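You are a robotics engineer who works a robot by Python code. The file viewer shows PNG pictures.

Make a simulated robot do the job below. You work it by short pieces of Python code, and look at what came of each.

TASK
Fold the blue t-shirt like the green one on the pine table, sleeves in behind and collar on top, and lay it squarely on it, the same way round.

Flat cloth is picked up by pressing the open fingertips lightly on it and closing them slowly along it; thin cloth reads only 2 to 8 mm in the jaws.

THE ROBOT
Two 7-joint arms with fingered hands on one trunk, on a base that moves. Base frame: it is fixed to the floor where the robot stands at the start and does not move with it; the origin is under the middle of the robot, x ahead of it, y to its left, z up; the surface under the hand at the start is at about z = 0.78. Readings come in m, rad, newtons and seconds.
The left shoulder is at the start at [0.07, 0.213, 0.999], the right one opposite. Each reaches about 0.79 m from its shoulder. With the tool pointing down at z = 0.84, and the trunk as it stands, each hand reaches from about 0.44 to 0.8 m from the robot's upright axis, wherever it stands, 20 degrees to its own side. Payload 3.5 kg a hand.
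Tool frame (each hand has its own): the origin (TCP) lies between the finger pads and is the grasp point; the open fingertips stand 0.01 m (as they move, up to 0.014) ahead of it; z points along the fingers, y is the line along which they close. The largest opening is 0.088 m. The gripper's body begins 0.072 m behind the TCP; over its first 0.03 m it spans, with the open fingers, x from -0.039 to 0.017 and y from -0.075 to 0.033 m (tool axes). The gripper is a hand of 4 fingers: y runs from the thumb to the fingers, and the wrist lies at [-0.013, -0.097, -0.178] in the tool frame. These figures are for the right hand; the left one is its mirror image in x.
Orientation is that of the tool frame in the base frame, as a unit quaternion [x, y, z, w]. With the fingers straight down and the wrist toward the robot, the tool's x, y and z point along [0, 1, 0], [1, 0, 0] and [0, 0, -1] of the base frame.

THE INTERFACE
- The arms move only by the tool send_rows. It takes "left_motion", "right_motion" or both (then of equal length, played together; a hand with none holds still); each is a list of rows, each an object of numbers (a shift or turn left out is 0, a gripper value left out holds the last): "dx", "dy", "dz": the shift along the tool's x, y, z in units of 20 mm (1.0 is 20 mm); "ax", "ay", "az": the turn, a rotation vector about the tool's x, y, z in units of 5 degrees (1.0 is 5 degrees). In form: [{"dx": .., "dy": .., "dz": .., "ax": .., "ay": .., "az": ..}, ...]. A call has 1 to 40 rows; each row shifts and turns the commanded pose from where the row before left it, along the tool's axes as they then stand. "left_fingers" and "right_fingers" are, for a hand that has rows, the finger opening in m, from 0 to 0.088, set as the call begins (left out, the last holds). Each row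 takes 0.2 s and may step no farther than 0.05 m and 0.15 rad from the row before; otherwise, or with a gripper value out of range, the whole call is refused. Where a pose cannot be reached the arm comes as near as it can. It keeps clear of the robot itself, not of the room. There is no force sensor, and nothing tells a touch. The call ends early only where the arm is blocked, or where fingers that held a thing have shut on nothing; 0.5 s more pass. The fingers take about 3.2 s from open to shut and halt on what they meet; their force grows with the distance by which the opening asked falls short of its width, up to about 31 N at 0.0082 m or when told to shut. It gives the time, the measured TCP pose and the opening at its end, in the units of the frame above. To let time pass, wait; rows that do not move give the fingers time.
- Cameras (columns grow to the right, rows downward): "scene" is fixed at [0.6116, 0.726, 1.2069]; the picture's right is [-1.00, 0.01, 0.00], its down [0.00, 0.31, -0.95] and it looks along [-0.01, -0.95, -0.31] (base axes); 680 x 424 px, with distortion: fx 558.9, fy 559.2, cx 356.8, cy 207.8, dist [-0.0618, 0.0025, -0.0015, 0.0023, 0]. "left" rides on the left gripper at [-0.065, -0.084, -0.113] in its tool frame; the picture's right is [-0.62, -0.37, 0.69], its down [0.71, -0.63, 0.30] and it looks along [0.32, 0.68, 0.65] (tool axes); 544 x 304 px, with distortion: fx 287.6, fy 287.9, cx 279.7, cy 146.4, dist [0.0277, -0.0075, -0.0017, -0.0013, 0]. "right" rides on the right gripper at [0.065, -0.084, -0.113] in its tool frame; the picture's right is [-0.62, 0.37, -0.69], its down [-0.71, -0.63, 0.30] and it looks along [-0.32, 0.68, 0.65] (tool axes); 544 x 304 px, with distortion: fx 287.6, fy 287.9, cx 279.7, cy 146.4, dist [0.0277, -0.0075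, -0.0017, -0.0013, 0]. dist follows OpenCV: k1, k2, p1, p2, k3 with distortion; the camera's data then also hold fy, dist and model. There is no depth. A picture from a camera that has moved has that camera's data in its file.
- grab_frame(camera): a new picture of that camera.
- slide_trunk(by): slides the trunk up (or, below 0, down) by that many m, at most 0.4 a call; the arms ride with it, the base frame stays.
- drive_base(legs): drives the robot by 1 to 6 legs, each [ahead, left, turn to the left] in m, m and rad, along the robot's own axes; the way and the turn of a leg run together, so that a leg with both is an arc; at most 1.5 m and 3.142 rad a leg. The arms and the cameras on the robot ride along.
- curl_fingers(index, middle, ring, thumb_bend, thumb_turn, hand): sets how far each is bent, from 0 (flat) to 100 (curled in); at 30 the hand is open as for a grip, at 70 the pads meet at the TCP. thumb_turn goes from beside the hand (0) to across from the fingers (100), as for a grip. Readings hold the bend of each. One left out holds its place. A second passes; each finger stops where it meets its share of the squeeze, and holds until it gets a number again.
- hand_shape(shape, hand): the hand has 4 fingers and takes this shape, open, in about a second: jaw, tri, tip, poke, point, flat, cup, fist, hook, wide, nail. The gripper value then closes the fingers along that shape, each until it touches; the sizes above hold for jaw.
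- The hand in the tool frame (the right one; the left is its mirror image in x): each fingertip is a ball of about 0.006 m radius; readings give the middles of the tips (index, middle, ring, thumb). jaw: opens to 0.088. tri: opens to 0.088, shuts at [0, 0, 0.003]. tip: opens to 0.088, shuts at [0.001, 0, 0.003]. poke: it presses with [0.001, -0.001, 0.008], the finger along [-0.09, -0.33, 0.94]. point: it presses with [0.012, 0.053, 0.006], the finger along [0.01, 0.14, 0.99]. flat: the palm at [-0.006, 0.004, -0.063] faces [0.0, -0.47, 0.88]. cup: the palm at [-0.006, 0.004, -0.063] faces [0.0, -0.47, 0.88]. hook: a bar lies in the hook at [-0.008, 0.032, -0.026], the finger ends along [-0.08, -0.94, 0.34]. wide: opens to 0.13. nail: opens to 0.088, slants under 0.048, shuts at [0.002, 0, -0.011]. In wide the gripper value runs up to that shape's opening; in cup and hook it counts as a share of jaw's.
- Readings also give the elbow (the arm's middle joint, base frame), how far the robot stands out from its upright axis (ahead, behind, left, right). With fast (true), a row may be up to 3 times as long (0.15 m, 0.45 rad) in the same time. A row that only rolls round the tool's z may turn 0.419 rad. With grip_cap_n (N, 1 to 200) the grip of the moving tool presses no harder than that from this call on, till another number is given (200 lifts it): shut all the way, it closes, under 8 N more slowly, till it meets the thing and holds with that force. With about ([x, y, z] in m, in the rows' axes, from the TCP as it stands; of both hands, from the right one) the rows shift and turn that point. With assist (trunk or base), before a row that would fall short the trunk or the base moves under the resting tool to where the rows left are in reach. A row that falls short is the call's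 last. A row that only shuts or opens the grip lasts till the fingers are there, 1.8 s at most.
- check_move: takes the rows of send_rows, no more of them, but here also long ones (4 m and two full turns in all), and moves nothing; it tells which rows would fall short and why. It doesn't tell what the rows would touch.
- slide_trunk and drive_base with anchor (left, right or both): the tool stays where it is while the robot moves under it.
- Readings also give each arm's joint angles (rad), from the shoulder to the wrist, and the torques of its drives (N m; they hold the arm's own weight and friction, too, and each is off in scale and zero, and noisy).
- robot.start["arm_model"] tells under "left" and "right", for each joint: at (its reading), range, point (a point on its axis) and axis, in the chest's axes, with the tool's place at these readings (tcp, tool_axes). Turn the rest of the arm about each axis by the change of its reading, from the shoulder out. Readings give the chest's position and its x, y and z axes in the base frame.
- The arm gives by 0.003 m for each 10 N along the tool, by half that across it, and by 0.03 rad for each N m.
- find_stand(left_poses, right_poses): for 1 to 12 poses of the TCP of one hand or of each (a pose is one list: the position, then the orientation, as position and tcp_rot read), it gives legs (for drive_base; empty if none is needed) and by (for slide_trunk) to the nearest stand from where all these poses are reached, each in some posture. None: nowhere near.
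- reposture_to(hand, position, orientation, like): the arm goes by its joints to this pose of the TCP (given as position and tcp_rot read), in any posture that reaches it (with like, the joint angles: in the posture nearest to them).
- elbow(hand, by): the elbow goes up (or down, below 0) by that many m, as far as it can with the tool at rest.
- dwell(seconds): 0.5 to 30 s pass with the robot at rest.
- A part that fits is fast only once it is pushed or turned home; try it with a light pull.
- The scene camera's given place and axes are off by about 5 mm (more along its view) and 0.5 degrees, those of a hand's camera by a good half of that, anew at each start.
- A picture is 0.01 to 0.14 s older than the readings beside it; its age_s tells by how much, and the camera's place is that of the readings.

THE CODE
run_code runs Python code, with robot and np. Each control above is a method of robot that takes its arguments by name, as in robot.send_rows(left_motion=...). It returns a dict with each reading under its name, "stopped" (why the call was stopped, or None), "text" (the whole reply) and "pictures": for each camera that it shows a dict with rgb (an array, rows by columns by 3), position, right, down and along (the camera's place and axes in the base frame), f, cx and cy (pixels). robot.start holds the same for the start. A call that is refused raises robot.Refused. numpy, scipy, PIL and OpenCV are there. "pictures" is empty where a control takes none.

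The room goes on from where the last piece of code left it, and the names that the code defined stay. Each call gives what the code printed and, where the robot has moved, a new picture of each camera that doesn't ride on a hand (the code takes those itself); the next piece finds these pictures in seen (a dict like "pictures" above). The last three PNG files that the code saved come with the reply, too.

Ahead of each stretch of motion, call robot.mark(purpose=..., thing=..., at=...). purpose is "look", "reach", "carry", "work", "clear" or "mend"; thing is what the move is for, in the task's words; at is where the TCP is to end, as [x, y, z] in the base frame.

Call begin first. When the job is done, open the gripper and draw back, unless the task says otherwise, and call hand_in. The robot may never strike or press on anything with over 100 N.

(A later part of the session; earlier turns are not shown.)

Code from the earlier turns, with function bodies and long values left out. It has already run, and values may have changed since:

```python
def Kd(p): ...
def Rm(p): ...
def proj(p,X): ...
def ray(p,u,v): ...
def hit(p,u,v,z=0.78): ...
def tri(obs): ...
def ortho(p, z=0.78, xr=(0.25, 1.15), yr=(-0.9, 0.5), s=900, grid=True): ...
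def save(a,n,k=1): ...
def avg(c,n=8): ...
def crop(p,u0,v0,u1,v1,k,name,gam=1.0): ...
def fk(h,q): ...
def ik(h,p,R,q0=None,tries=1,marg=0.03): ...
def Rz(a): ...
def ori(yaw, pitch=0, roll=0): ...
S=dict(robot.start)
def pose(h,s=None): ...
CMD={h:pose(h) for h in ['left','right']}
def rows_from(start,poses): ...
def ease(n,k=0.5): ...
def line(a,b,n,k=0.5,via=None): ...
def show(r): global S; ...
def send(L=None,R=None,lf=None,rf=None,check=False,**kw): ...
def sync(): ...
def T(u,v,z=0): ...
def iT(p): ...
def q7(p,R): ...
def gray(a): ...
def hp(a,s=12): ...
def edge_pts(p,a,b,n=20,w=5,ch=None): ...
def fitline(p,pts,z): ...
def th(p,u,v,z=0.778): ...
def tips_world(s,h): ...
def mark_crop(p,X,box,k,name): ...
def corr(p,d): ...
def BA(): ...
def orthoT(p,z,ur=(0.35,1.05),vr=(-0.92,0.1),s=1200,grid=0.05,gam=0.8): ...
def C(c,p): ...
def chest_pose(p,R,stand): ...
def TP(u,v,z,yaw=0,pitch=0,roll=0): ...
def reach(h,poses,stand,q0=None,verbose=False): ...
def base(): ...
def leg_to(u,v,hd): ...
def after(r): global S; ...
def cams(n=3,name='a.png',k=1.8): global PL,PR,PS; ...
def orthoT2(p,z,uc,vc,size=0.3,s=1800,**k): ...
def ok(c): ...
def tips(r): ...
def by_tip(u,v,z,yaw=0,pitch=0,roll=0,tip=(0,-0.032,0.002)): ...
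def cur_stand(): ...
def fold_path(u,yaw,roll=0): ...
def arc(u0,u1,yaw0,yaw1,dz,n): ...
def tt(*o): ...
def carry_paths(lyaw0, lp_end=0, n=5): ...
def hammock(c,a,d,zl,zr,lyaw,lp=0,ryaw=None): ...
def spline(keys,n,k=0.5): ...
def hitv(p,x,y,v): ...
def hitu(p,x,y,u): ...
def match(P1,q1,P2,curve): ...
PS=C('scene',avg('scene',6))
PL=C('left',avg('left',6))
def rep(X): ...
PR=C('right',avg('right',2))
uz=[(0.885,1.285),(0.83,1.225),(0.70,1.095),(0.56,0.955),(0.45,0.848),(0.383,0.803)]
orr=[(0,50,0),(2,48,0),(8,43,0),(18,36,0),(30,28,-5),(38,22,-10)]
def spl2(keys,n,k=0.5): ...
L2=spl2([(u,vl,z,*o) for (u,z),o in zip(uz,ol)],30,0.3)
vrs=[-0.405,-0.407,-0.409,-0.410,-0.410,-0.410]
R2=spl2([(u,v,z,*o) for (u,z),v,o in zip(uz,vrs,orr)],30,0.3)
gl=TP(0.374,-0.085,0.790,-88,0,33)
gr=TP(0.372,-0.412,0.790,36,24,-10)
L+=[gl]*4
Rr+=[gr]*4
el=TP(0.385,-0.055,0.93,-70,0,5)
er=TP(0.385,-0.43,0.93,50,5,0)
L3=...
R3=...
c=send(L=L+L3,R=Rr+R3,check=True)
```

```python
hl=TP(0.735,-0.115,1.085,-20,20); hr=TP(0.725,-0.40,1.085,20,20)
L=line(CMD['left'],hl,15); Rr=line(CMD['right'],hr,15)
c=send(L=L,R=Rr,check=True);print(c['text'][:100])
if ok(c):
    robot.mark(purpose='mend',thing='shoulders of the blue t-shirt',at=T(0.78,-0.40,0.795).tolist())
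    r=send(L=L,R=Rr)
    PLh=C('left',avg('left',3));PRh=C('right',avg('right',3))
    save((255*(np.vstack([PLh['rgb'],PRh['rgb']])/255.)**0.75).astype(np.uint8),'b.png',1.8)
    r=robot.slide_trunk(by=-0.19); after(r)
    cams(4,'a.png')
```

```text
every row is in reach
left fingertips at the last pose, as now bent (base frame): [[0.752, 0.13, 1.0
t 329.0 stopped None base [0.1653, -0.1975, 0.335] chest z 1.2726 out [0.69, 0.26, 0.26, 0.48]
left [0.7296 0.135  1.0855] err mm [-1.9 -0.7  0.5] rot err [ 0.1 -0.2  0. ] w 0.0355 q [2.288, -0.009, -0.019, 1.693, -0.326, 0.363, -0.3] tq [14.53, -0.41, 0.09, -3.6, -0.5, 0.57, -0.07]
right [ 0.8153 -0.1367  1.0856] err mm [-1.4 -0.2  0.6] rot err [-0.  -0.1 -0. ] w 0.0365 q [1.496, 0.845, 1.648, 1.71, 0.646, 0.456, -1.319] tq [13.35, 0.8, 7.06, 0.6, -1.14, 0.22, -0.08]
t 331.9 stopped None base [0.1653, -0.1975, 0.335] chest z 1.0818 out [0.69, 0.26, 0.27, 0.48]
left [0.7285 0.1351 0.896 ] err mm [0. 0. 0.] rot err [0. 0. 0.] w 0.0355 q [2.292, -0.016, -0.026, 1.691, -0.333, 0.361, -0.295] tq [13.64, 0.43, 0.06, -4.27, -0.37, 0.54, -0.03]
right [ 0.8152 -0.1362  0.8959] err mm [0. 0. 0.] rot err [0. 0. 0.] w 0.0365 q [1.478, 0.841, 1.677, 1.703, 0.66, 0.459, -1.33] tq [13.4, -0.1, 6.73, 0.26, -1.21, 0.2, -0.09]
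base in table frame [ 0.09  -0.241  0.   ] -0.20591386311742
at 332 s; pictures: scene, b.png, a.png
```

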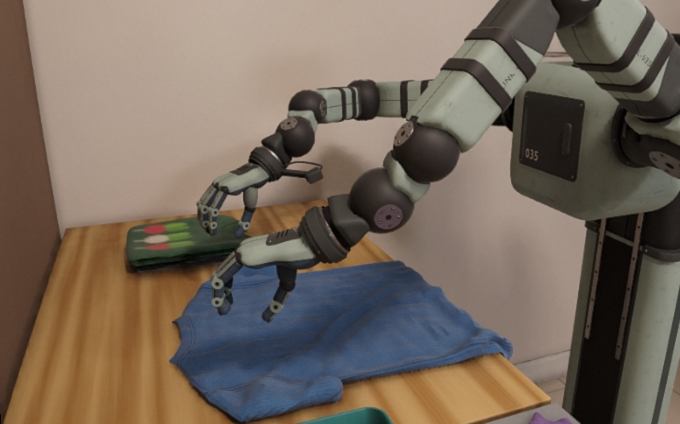

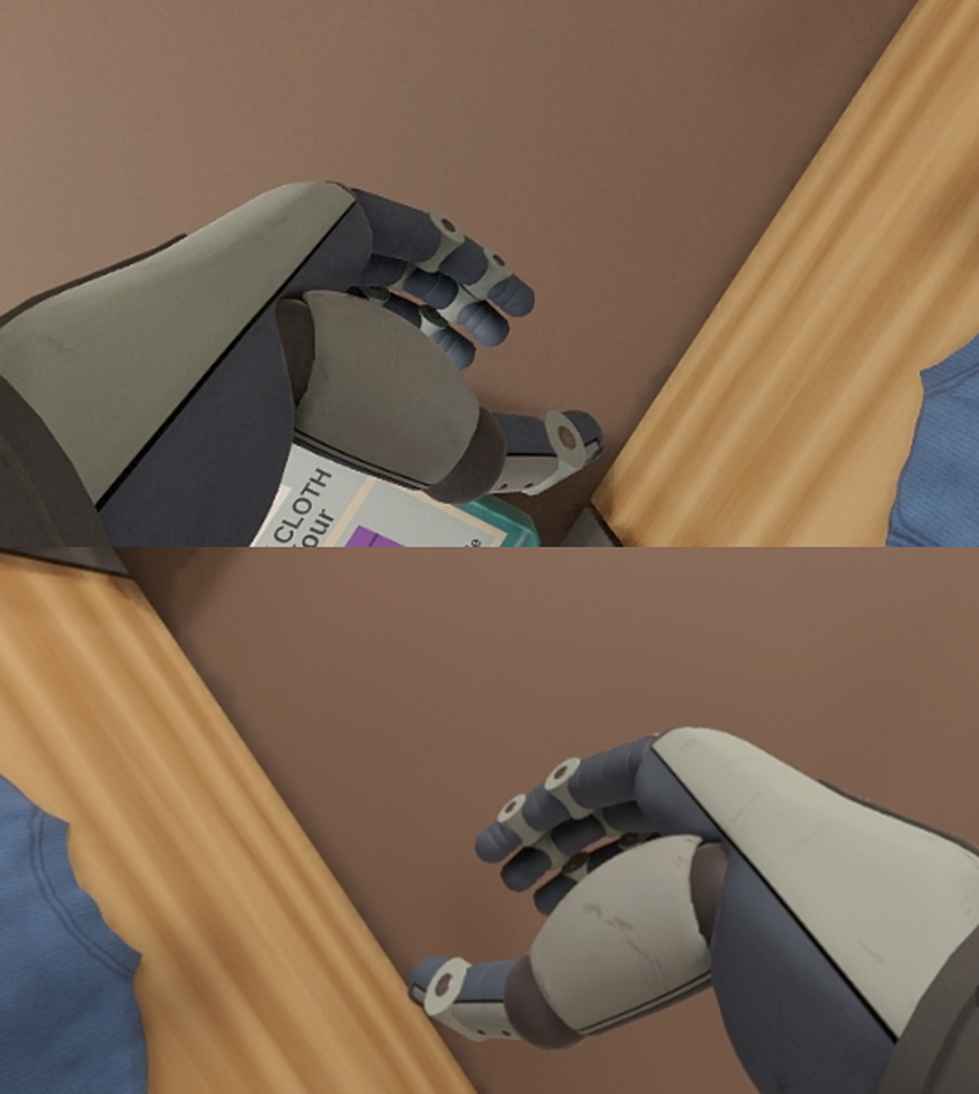

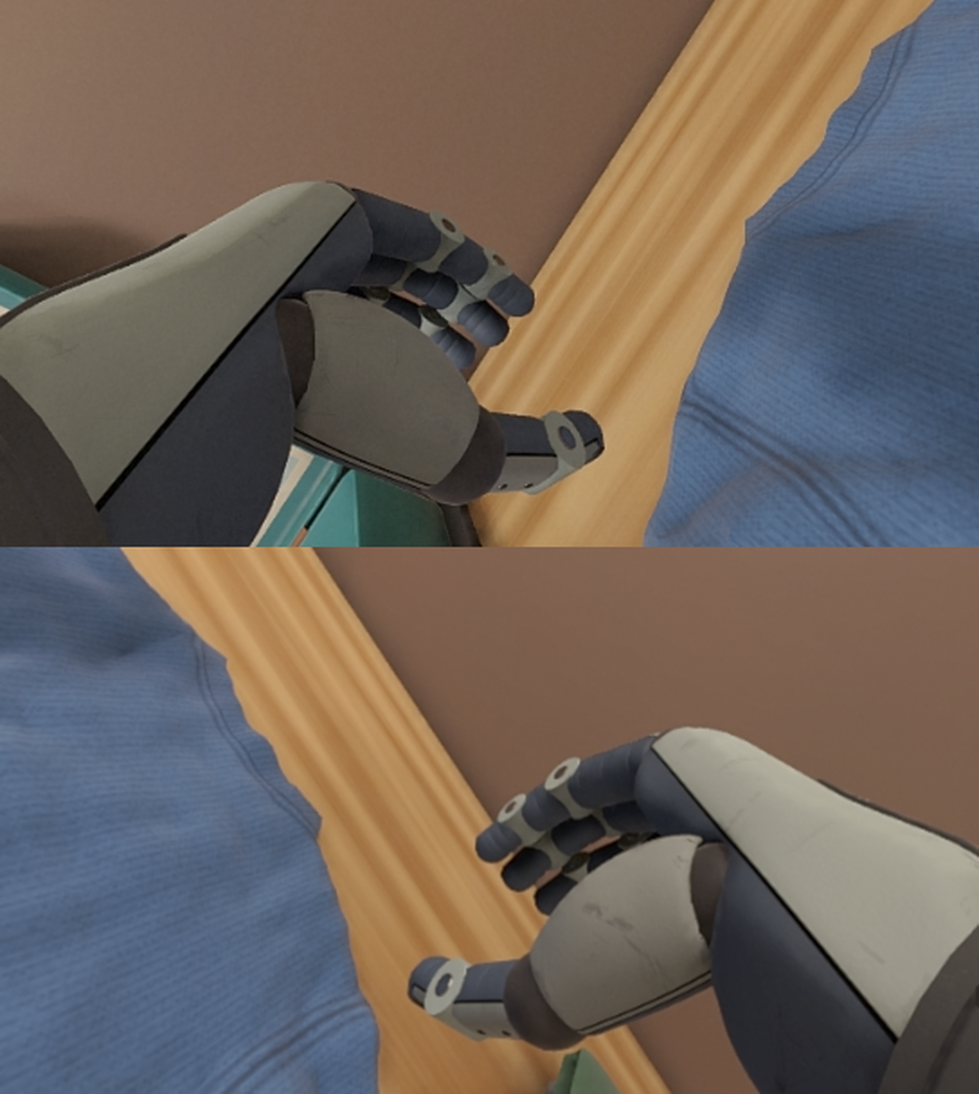

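```python
print('collar L',tt((PL,414,122),(PR,126,62)),tt((PL,414,122),(PS,170,361)))
print('collar R',tt((PL,485,27),(PR,178,153)),tt((PR,178,153),(PS,173,321)))
print('shoulder L',iT(hit(PL,379,221,0.786)).round(3),'shoulder R',iT(hit(PR,205,259,0.786)).round(3))
a=orthoT(PL,0.786,(0.65,0.9),(-0.5,0.0),1800); b=orthoT(PR,0.786,(0.65,0.9),(-0.5,0.0),1800)
save(np.vstack([a,b]),'a.png')
print(S['left_fingertips'],S['right_fingertips'])
```

```text
collar L (array([ 0.834 , -0.2255,  0.7776]), array([0.0029, 0.0029])) (array([ 0.8313, -0.2249,  0.7758]), array([0.0004, 0.0004]))
collar R (array([ 0.8236, -0.333 ,  0.7783]), array([0.0025, 0.0025])) (array([ 0.8222, -0.3328,  0.7804]), array([0.0019, 0.0019]))
shoulder L [ 0.789 -0.126  0.786] shoulder R [ 0.775 -0.427  0.786]
[[-0.0047, 0.0235, 0.0033], [0.0088, 0.0237, 0.0027], [0.0237, 0.0242, -0.0003], [0.0003, -0.0244, 0.0035]] [[0.005, 0.0243, 0.0027], [-0.0083, 0.0245, 0.0027], [-0.0227, 0.024, 0.0002], [0.0007, -0.0241, 0.0028]]
at 332 s; pictures: a.png
```

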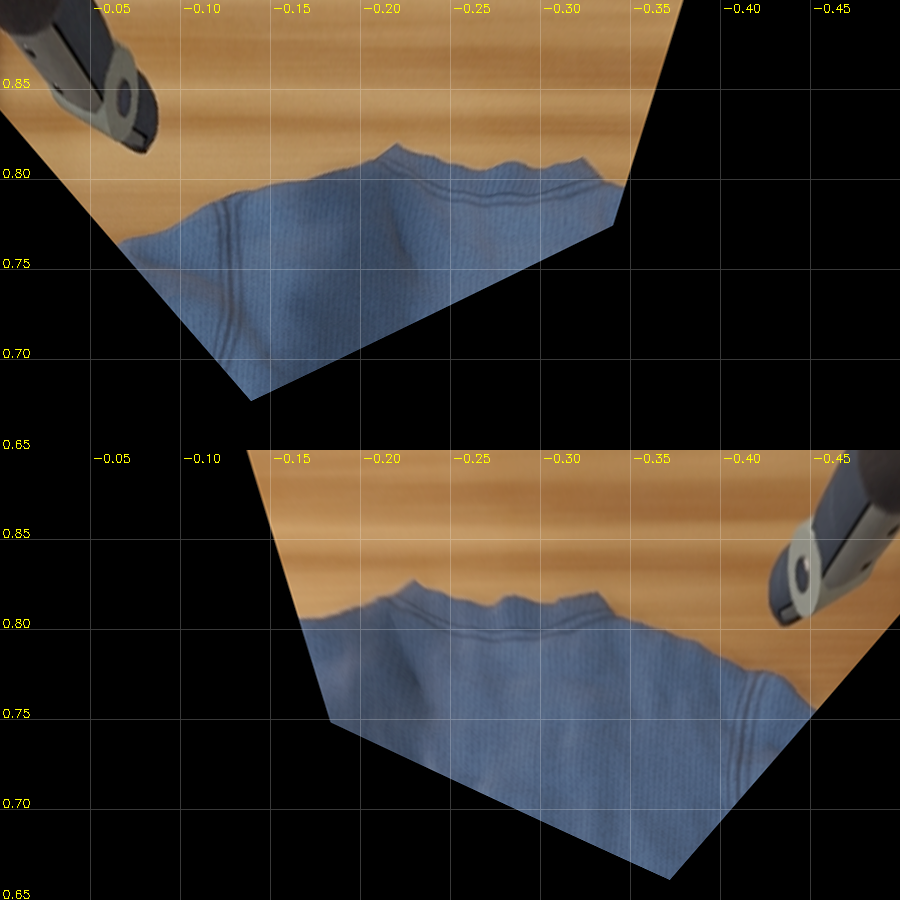

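```python
tpL=(0.0003,-0.0244,0.0035); tpR=(0.0007,-0.0241,0.0028)
gl=by_tip(0.770,-0.135,0.7825,-20,22,tip=tpL); gr=by_tip(0.757,-0.410,0.7865,20,22,tip=tpR)
el=by_tip(0.808,-0.115,0.7825,-20,24,tip=tpL); er=by_tip(0.806,-0.399,0.7865,20,24,tip=tpR)
L=line(CMD['left'],gl,9,via=gl[0]+[0,0,0.05]); Rr=line(CMD['right'],gr,9,via=gr[0]+[0,0,0.05])
c=send(L=L+line(gl,el,8),R=Rr+line(gr,er,8),check=True);print(c['text'][:100])
if ok(c):
    r=send(L=L,R=Rr); tips(r)
    print(iT(tips_world(S,'left')[3]).round(4),iT(tips_world(S,'right')[3]).round(4))
    cams(3,'a.png')
```

```text
every row is in reach
left fingertips at the last pose, as now bent (base frame): [[0.844, 0.154, 0.
t 334.1 stopped None base [0.1653, -0.1975, 0.335] chest z 1.081 out [0.75, 0.26, 0.27, 0.44]
left [0.7926 0.1274 0.7955] err mm [ 0.2 -0.5  0.6] rot err [-0.1  0.1 -0.2] w 0.0355 q [1.881, -0.054, 0.014, 1.246, -0.274, 0.365, -0.253] tq [15.69, 0.54, -0.02, -3.99, -0.25, 0.37, -0.02]
right [ 0.8665 -0.1224  0.8004] err mm [-0.6 -0.1  2.3] rot err [0.  0.2 0.1] w 0.0362 q [1.306, 0.691, 1.573, 1.346, 0.309, 0.326, -1.564] tq [13.26, 0.24, 4.89, 0.44, -0.46, -0.03, 0.03]
left tips z tool [0.0033, 0.0027, -0.0003, 0.0026] y [0.0235, 0.0237, 0.0242, -0.0243] bend [54.0, 54.0, 54.0, 55.0, 100.0]
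right tips z tool [0.0027, 0.0027, 0.0002, 0.0011] y [0.0243, 0.0245, 0.024, -0.0239] bend [54.0, 53.0, 54.0, 54.0, 100.0]
[ 0.7698 -0.1353  0.784 ] [ 0.7563 -0.4111  0.7905]
at 334 s; pictures: scene, a.png
```

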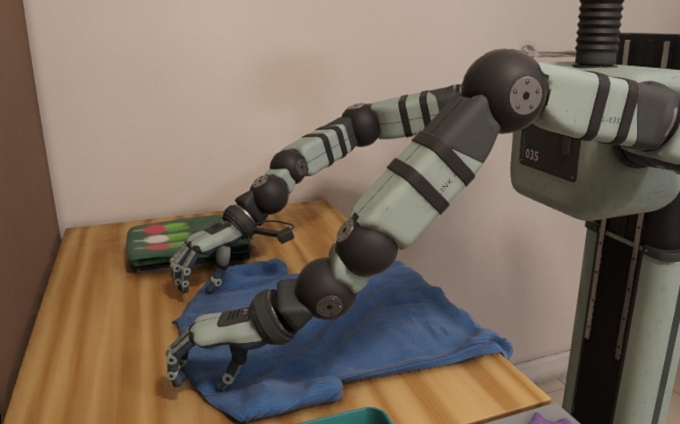

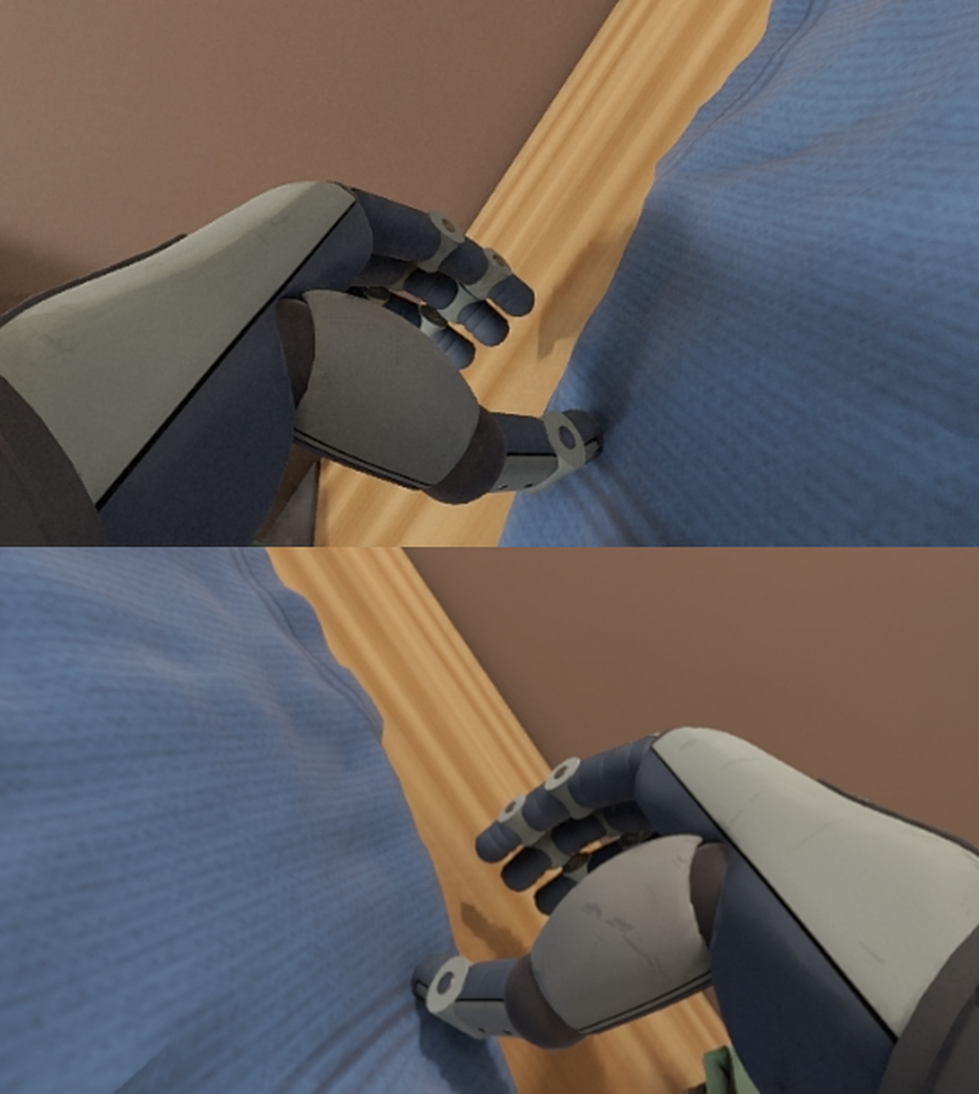

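```python
gl=by_tip(0.770,-0.135,0.780,-20,22,tip=tpL); gr=by_tip(0.757,-0.410,0.7875,20,22,tip=tpR)
el=by_tip(0.808,-0.115,0.780,-20,24,tip=tpL); er=by_tip(0.806,-0.399,0.7875,20,24,tip=tpR)
robot.mark(purpose='mend',thing='blue t-shirt, slid back onto the table',at=er[0].tolist())
r=send(L=[gl]+line(gl,el,8),R=[gr]+line(gr,er,8)); tips(r)
print(iT(tips_world(S,'left')[3]).round(4),iT(tips_world(S,'right')[3]).round(4))
cams(3,'a.png')
save(orthoT(PS,0.784,(0.30,0.95),(-0.7,0.08),1300),'b.png')
```

```text
t 336.4 stopped None base [0.1653, -0.1975, 0.335] chest z 1.0809 out [0.78, 0.26, 0.26, 0.4]
left [0.8215 0.1581 0.7956] err mm [ 0.3 -1.3  2.5] rot err [0.  0.3 0.1] w 0.0349 q [1.765, -0.01, -0.005, 0.997, -0.309, 0.26, -0.244] tq [13.88, -0.11, -0.15, -3.69, 0.31, -0.01, -0.11]
right [ 0.9088 -0.0952  0.8022] err mm [-0.5  0.7  2.3] rot err [0.3 0.1 0.1] w 0.0362 q [1.323, 0.518, 1.55, 1.037, 0.255, 0.187, -1.592] tq [14.82, -0.17, 4.03, 0.11, -0.58, -0.06, -0.02]
left tips z tool [0.0033, 0.0027, -0.0003, 0.0032] y [0.0235, 0.0237, 0.0242, -0.0251] bend [54.0, 54.0, 54.0, 56.0, 100.0]
right tips z tool [0.0027, 0.0027, 0.0002, 0.0034] y [0.0243, 0.0245, 0.024, -0.0256] bend [54.0, 53.0, 54.0, 53.0, 100.0]
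[ 0.8071 -0.116   0.7826] [ 0.805  -0.3994  0.7886]
at 337 s; pictures: scene, a.png, b.png
```

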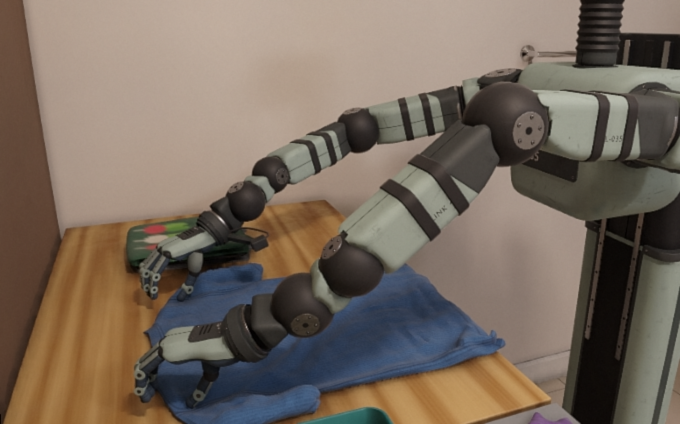

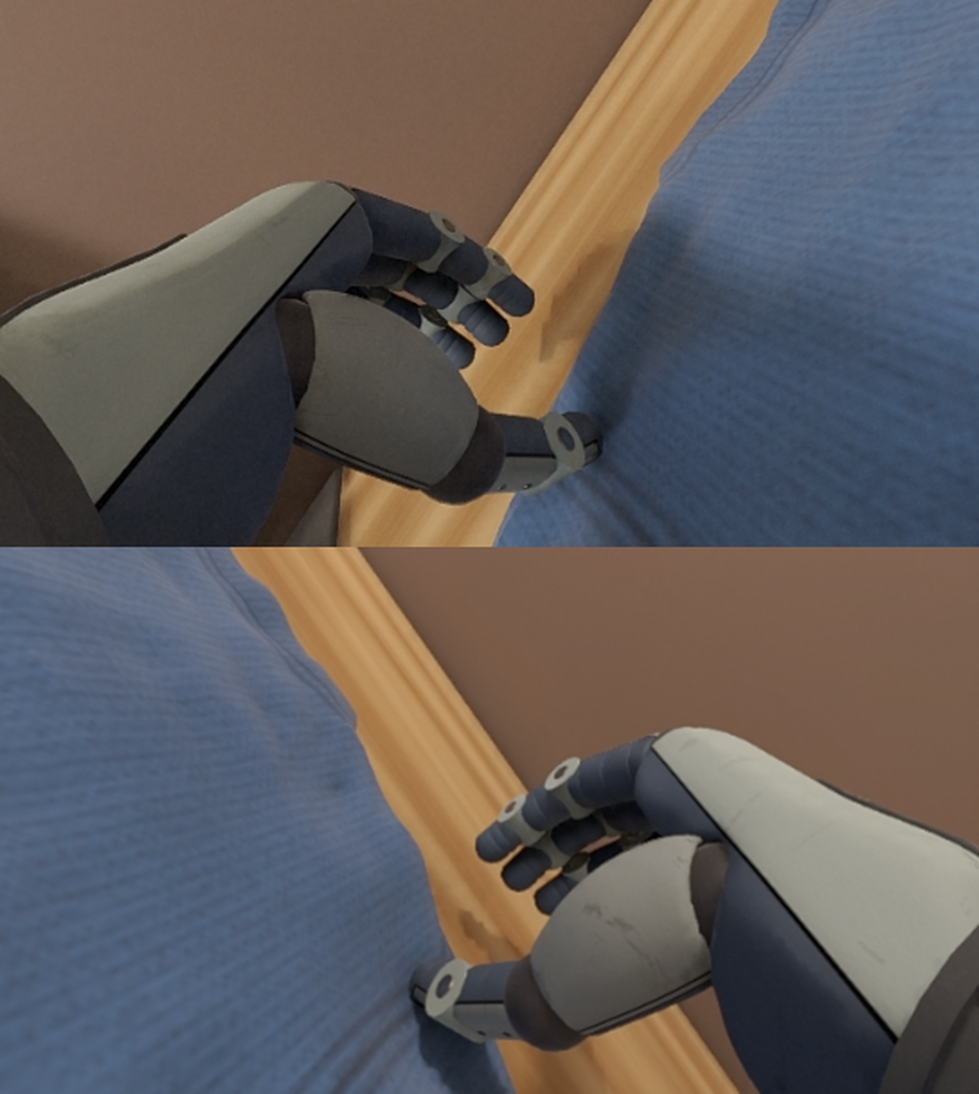

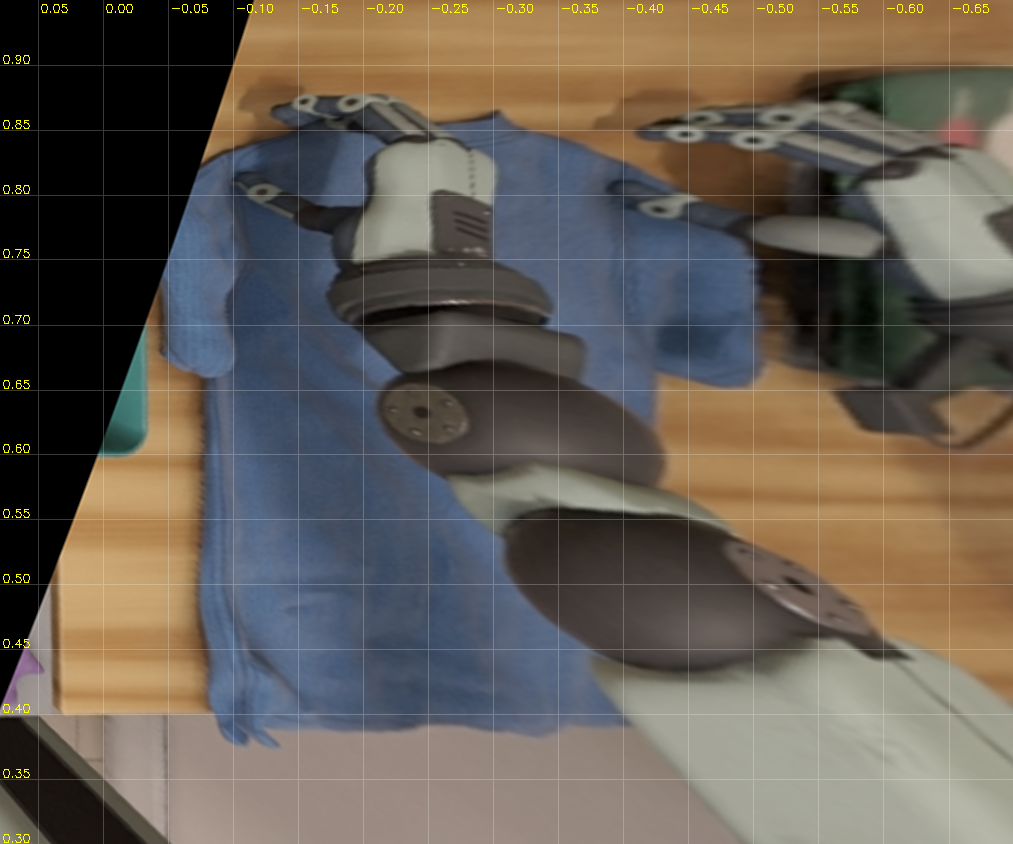

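```python
st=cur_stand()
print(reach('left',[TP(0.73,-0.06,0.787,-90,0,0),TP(0.73,-0.06,0.787,-75,0,10),TP(0.73,-0.16,0.92,-75,0,10),TP(0.73,-0.30,0.80,-75,0,10)],st))
print(reach('right',[TP(0.42,-0.095,0.79,90),TP(0.42,-0.095,0.79,75),TP(0.42,-0.16,0.87,80),TP(0.42,-0.24,0.80,85)],st))
hl=TP(0.70,-0.035,0.88,-70,0,8); hr=TP(0.42,-0.15,0.865,70,0,0)
L=line(CMD['left'],hl,17,via=T(0.80,-0.10,0.90)); Rr=line(CMD['right'],hr,17,via=T(0.72,-0.38,0.95))
g=TP(0.42,-0.095,0.79,85)
c=send(L=L+[hl]*5,R=Rr+line(hr,g,5),check=True);print(c['text'][:400])
```

```text
[5, 1, 53, 0]
[0, 0, 0, 0]
every row is in reach
left fingertips at the last pose, as now bent (base frame): [[0.684, 0.178, 0.876], [0.695, 0.187, 0.878], [0.705, 0.195, 0.883], [0.657, 0.219, 0.877]]
right fingertips at the last pose, as now bent (base frame): [[0.416, 0.072, 0.787], [0.43, 0.076, 0.787], [0.443, 0.079, 0.79], [0.433, 0.026, 0.788]]
at 337 s; pictures: scene
```

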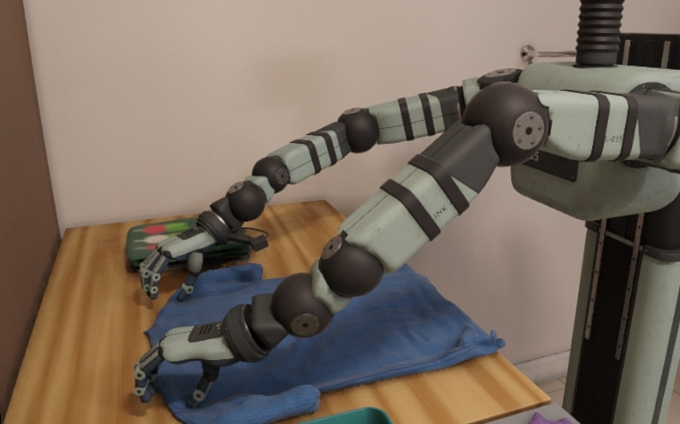

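```python
robot.mark(purpose='reach',thing='left sleeve and left hem of the blue t-shirt',at=T(0.73,-0.06,0.787).tolist())
r=send(L=L,R=Rr)
cams(5,'a.png')
save(orthoT(PS,0.784,(0.30,0.95),(-0.7,0.08),1300),'b.png')
```

```text
t 341.5 stopped None base [0.1653, -0.1975, 0.335] chest z 1.0788 out [0.66, 0.26, 0.39, 0.32]
left [0.6724 0.1997 0.8797] err mm [ 0.5  0.2 -0.3] rot err [-0.5  0.3 -0.1] w 0.0368 q [2.082, 0.106, -0.391, 1.152, -1.049, -0.403, -0.808] tq [15.99, -1.88, -0.62, -3.95, -0.47, 0.29, -0.06]
right [ 0.4449 -0.0024  0.8656] err mm [-1.1 -0.4  0.6] rot err [0.1 0.1 0. ] w 0.0365 q [1.672, 0.241, 1.59, 2.178, 1.051, 0.318, -0.909] tq [12.26, 0.64, 6.1, -0.19, -0.6, 0.26, 0.02]
at 341 s; pictures: scene, a.png, b.png
```

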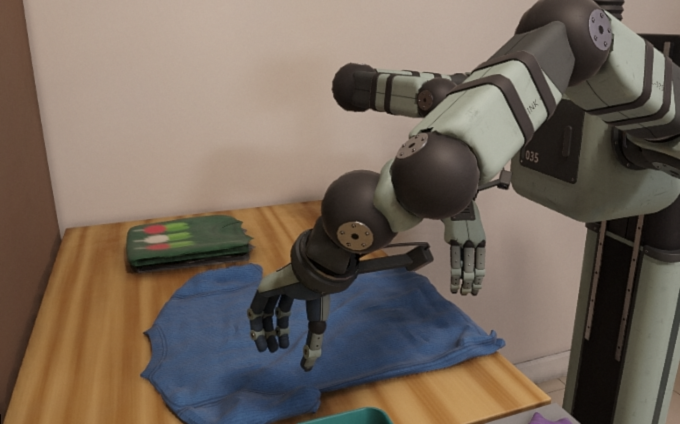

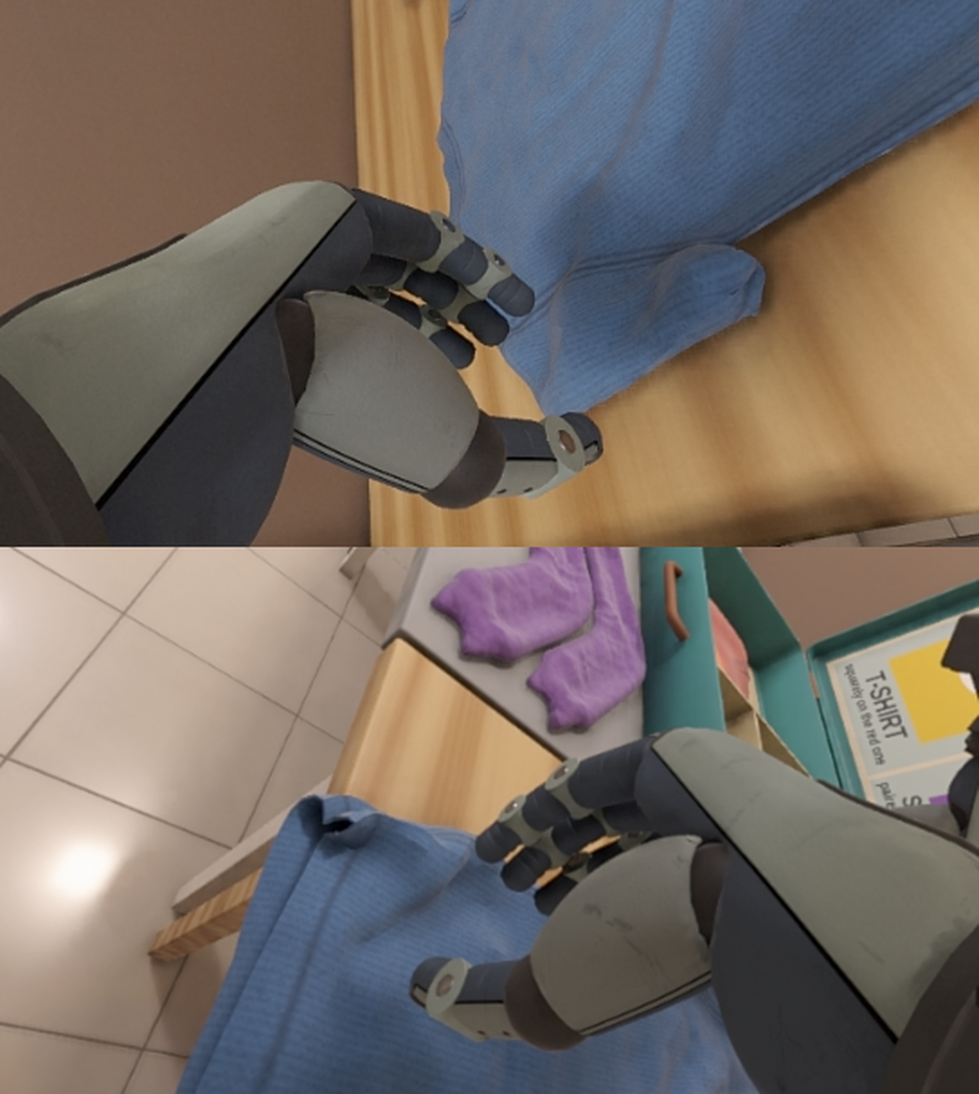

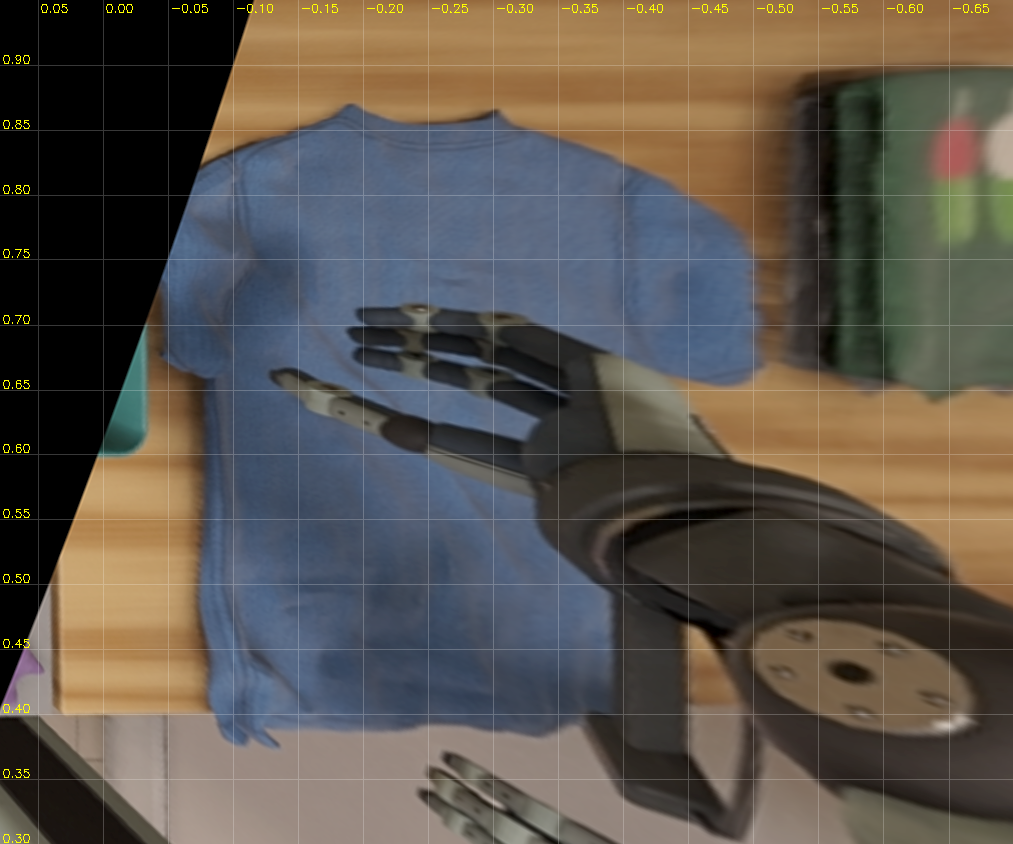

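```python
crop(PL,260,110,450,260,6,'a.png',0.65)
crop(PR,100,110,300,304,5,'b.png',0.65)
a=orthoT(PL,0.788,(0.58,0.88),(-0.27,0.03),2000,gam=0.7); b=orthoT(PR,0.785,(0.30,0.60),(-0.27,0.03),2000,gam=0.7)
save(np.hstack([a,b]),'c.png')
```

```text
at 341 s; pictures: a.png, b.png, c.png
```

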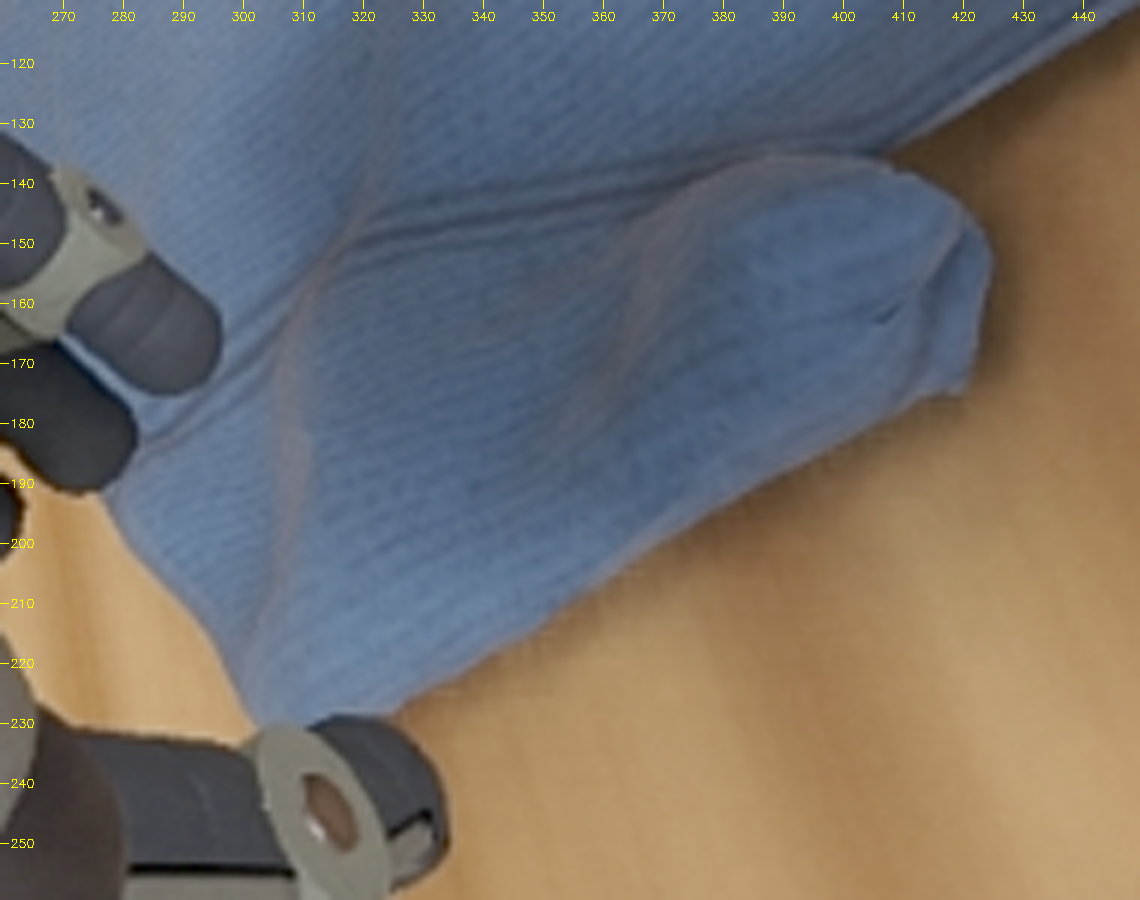

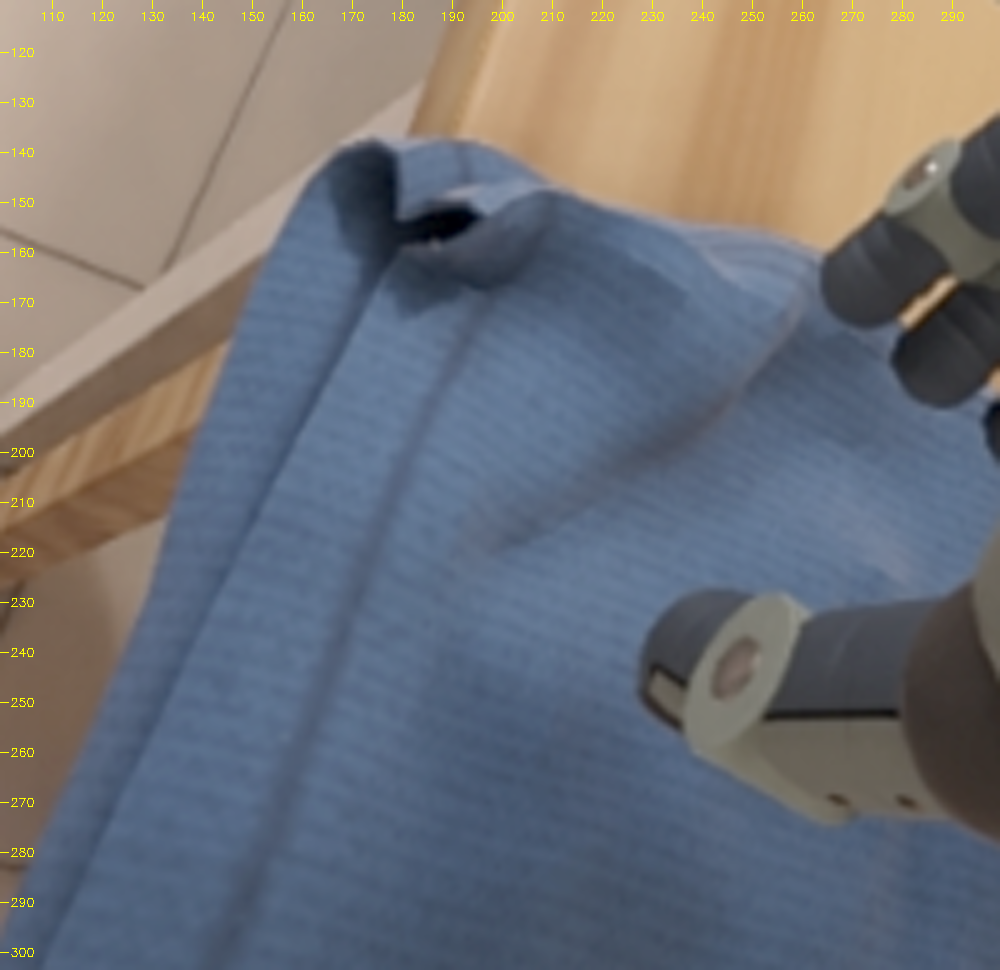

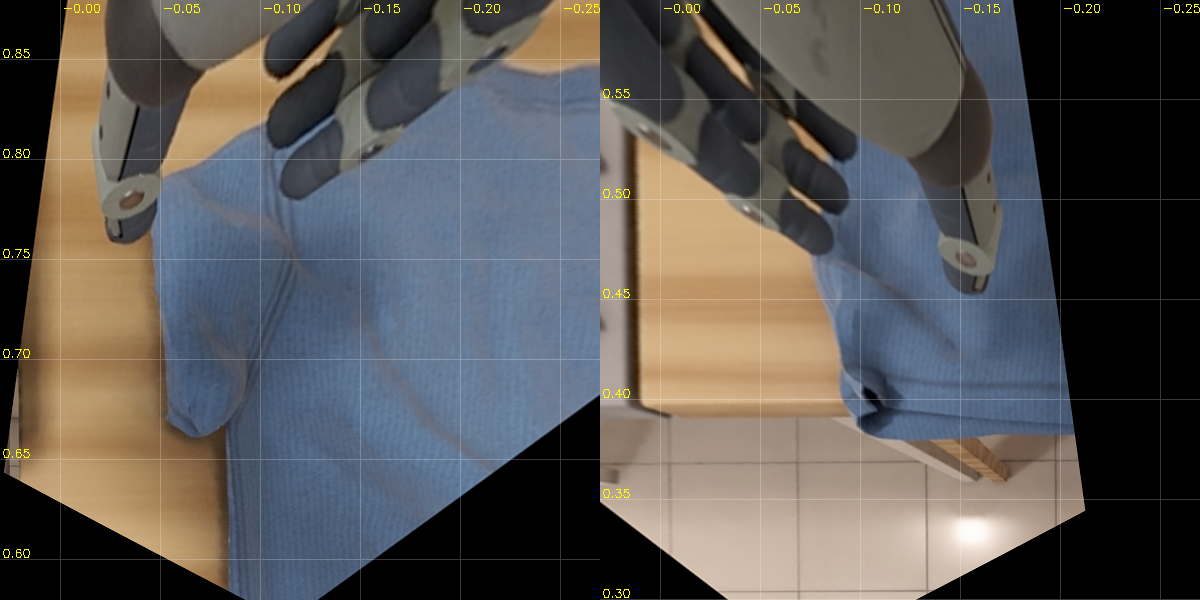

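```python
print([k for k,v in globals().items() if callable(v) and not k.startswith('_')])
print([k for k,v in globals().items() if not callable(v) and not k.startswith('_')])
pl=TP(0.738,-0.083,0.7865,-80,0,8); pr=TP(0.428,-0.110,0.791,88,0,0)
L=line(CMD['left'],pl,8,via=pl[0]+[0,0,0.045]); Rr=line(CMD['right'],pr,8,via=pr[0]+[0,0,0.04])
KL=[(0.738,-0.097,0.7865,-80,0,8),(0.738,-0.112,0.835,-80,0,8),(0.738,-0.16,0.868,-78,0,12),(0.738,-0.205,0.838,-75,0,14),(0.738,-0.215,0.803,-75,0,14)]
KR=[(0.428,-0.124,0.791,88,0,0),(0.428,-0.133,0.825,88,0,0),(0.428,-0.16,0.845,88,0,0),(0.428,-0.186,0.828,88,0,0),(0.428,-0.192,0.806,88,0,0)]
c=send(L=L+spl2(KL,14),R=Rr+spl2(KR,14),check=True);print(c['text'][:600])
```

```text
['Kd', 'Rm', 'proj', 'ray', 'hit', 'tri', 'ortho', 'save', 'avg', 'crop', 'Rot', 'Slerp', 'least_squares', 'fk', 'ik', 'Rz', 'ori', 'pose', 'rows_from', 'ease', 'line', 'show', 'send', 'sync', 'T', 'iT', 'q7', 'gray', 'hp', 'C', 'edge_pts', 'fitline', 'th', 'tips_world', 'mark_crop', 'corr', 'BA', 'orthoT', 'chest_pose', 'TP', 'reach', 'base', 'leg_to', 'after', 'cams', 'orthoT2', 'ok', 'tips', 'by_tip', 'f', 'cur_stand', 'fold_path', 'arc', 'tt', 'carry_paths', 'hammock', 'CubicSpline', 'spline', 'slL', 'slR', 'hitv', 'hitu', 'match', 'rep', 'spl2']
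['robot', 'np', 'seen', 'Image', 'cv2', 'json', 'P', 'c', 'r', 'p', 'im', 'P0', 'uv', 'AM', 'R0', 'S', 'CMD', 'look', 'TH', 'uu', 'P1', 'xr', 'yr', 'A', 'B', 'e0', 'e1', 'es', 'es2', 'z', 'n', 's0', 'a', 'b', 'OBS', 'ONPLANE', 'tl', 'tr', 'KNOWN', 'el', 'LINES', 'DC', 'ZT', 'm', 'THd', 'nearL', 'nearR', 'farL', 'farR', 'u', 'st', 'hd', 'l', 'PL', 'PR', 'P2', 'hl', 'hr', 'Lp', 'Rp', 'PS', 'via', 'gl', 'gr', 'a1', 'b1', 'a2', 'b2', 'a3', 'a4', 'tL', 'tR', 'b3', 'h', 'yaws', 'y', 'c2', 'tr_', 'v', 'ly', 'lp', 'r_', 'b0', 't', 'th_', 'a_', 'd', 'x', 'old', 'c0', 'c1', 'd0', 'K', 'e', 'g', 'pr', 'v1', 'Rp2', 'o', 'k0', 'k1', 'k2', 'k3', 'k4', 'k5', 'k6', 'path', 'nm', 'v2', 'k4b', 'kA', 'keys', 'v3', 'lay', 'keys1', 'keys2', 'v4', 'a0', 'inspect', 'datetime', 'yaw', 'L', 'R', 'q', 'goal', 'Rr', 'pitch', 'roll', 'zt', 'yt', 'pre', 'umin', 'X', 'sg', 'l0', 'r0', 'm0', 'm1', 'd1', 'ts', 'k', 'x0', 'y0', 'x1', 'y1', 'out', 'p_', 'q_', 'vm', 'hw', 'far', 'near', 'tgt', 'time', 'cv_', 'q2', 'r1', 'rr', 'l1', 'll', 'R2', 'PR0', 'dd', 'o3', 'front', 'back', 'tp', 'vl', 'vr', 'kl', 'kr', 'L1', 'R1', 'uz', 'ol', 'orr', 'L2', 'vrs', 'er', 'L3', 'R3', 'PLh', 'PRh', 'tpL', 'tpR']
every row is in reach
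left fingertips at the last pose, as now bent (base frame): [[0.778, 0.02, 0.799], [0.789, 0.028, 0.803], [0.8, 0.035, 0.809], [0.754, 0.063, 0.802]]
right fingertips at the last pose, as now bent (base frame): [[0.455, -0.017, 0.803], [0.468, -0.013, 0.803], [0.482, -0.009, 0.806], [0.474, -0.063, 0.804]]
at 341 s; pictures: scene
```

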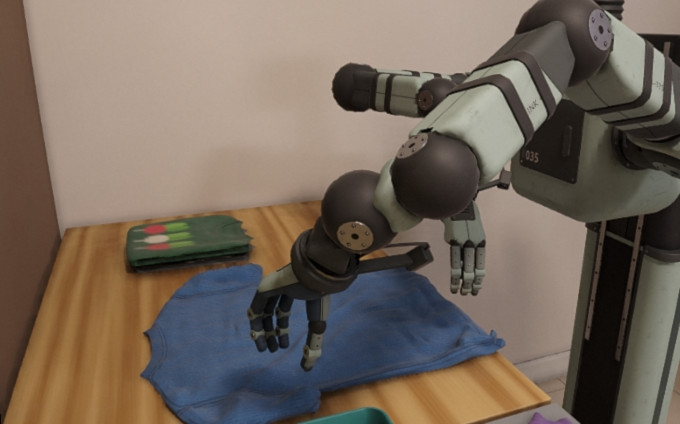

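```python
def sh(x):
    try:
        p,R=x; z=iT(R[:,2]); y=iT(R[:,1]); return (iT(p).round(3).tolist(),'z',z.round(2).tolist(),'y',y.round(2).tolist())
    except Exception as e: return None
for k in ['a0','a1','b0','b1','a2','b2','a3','b3','a4','tL','tR','c0','c1']:
    print(k,sh(globals()[k]))
```

```text
a0 ([0.645, -0.25, 0.812], 'z', [0.26, 0.02, -0.97], 'y', [0.09, -1.0, 0.0])
a1 ([0.647, -0.25, 0.818], 'z', [0.26, 0.02, -0.97], 'y', [0.09, -1.0, 0.0])
b0 None
b1 ([0.735, -0.4, 0.865], 'z', [0.17, 0.02, -0.98], 'y', [0.98, 0.09, 0.17])
a2 ([0.43, -0.13, 0.92], 'z', [-0.2, 0.05, -0.98], 'y', [0.94, -0.25, -0.21])
b2 ([0.44, -0.45, 0.9], 'z', [-0.2, -0.07, -0.98], 'y', [0.92, 0.33, -0.21])
a3 ([0.62, -0.125, 0.88], 'z', [-0.09, 0.0, -1.0], 'y', [1.0, -0.0, -0.09])
b3 ([0.699, -0.486, 0.845], 'z', [0.02, 0.1, -0.99], 'y', [0.21, 0.97, 0.1])
a4 ([0.79, -0.13, 0.9], 'z', [0.17, -0.0, -0.98], 'y', [0.98, -0.0, 0.17])
tL None
tR None
c0 None
c1 None
at 341 s; pictures: none, as the robot has not moved
```

```python
pl=TP(0.738,-0.083,0.786,-82,0,8); pr=TP(0.428,-0.111,0.7905,90,0,0)
L=line(CMD['left'],pl,9,via=pl[0]+[0,0,0.045]); Rr=line(CMD['right'],pr,9,via=pr[0]+[0,0,0.04])
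r=send(L=L,R=Rr,rf=0.032); tips(r)
for h in CMD: print([iT(t).round(4).tolist() for t in tips_world(S,h)])
cams(3,'a.png')
```

```text
t 344.6 stopped None base [0.1653, -0.1975, 0.335] chest z 1.0821 out [0.69, 0.26, 0.36, 0.29]
left [0.7256 0.167  0.7873] err mm [1.9 0.2 1.3] rot err [-0.3  0.  -0.2] w 0.0371 q [1.548, 0.197, 0.101, 0.41, -0.902, -0.824, -0.909] tq [15.07, -0.3, 0.54, -3.67, -0.22, 0.09, -0.08]
right [0.4394 0.0373 0.7915] err mm [-1.2 -0.2  1. ] rot err [-0.   0.1 -0.3] w 0.0323 q [1.484, 0.152, 1.452, 1.868, 0.819, 0.187, -1.527] tq [11.94, 0.37, 5.75, 0.62, -0.65, 0.14, -0.09]
left tips z tool [0.0033, 0.0027, -0.0003, 0.0024] y [0.0235, 0.0237, 0.0242, -0.0244] bend [54.0, 53.0, 54.0, 53.0, 100.0]
right tips z tool [0.0041, 0.0032, 0.0004, 0.002] y [0.0216, 0.0222, 0.0229, -0.0237] bend [55.0, 55.0, 56.0, 53.0, 100.0]
[[0.7389, -0.1074, 0.7835], [0.7521, -0.1057, 0.7859], [0.7664, -0.1043, 0.7909], [0.7365, -0.0593, 0.7848]]
[[0.4217, -0.0891, 0.7874], [0.4361, -0.0886, 0.7883], [0.4502, -0.088, 0.7911], [0.4267, -0.1345, 0.7895]]
at 345 s; pictures: scene, a.png
```

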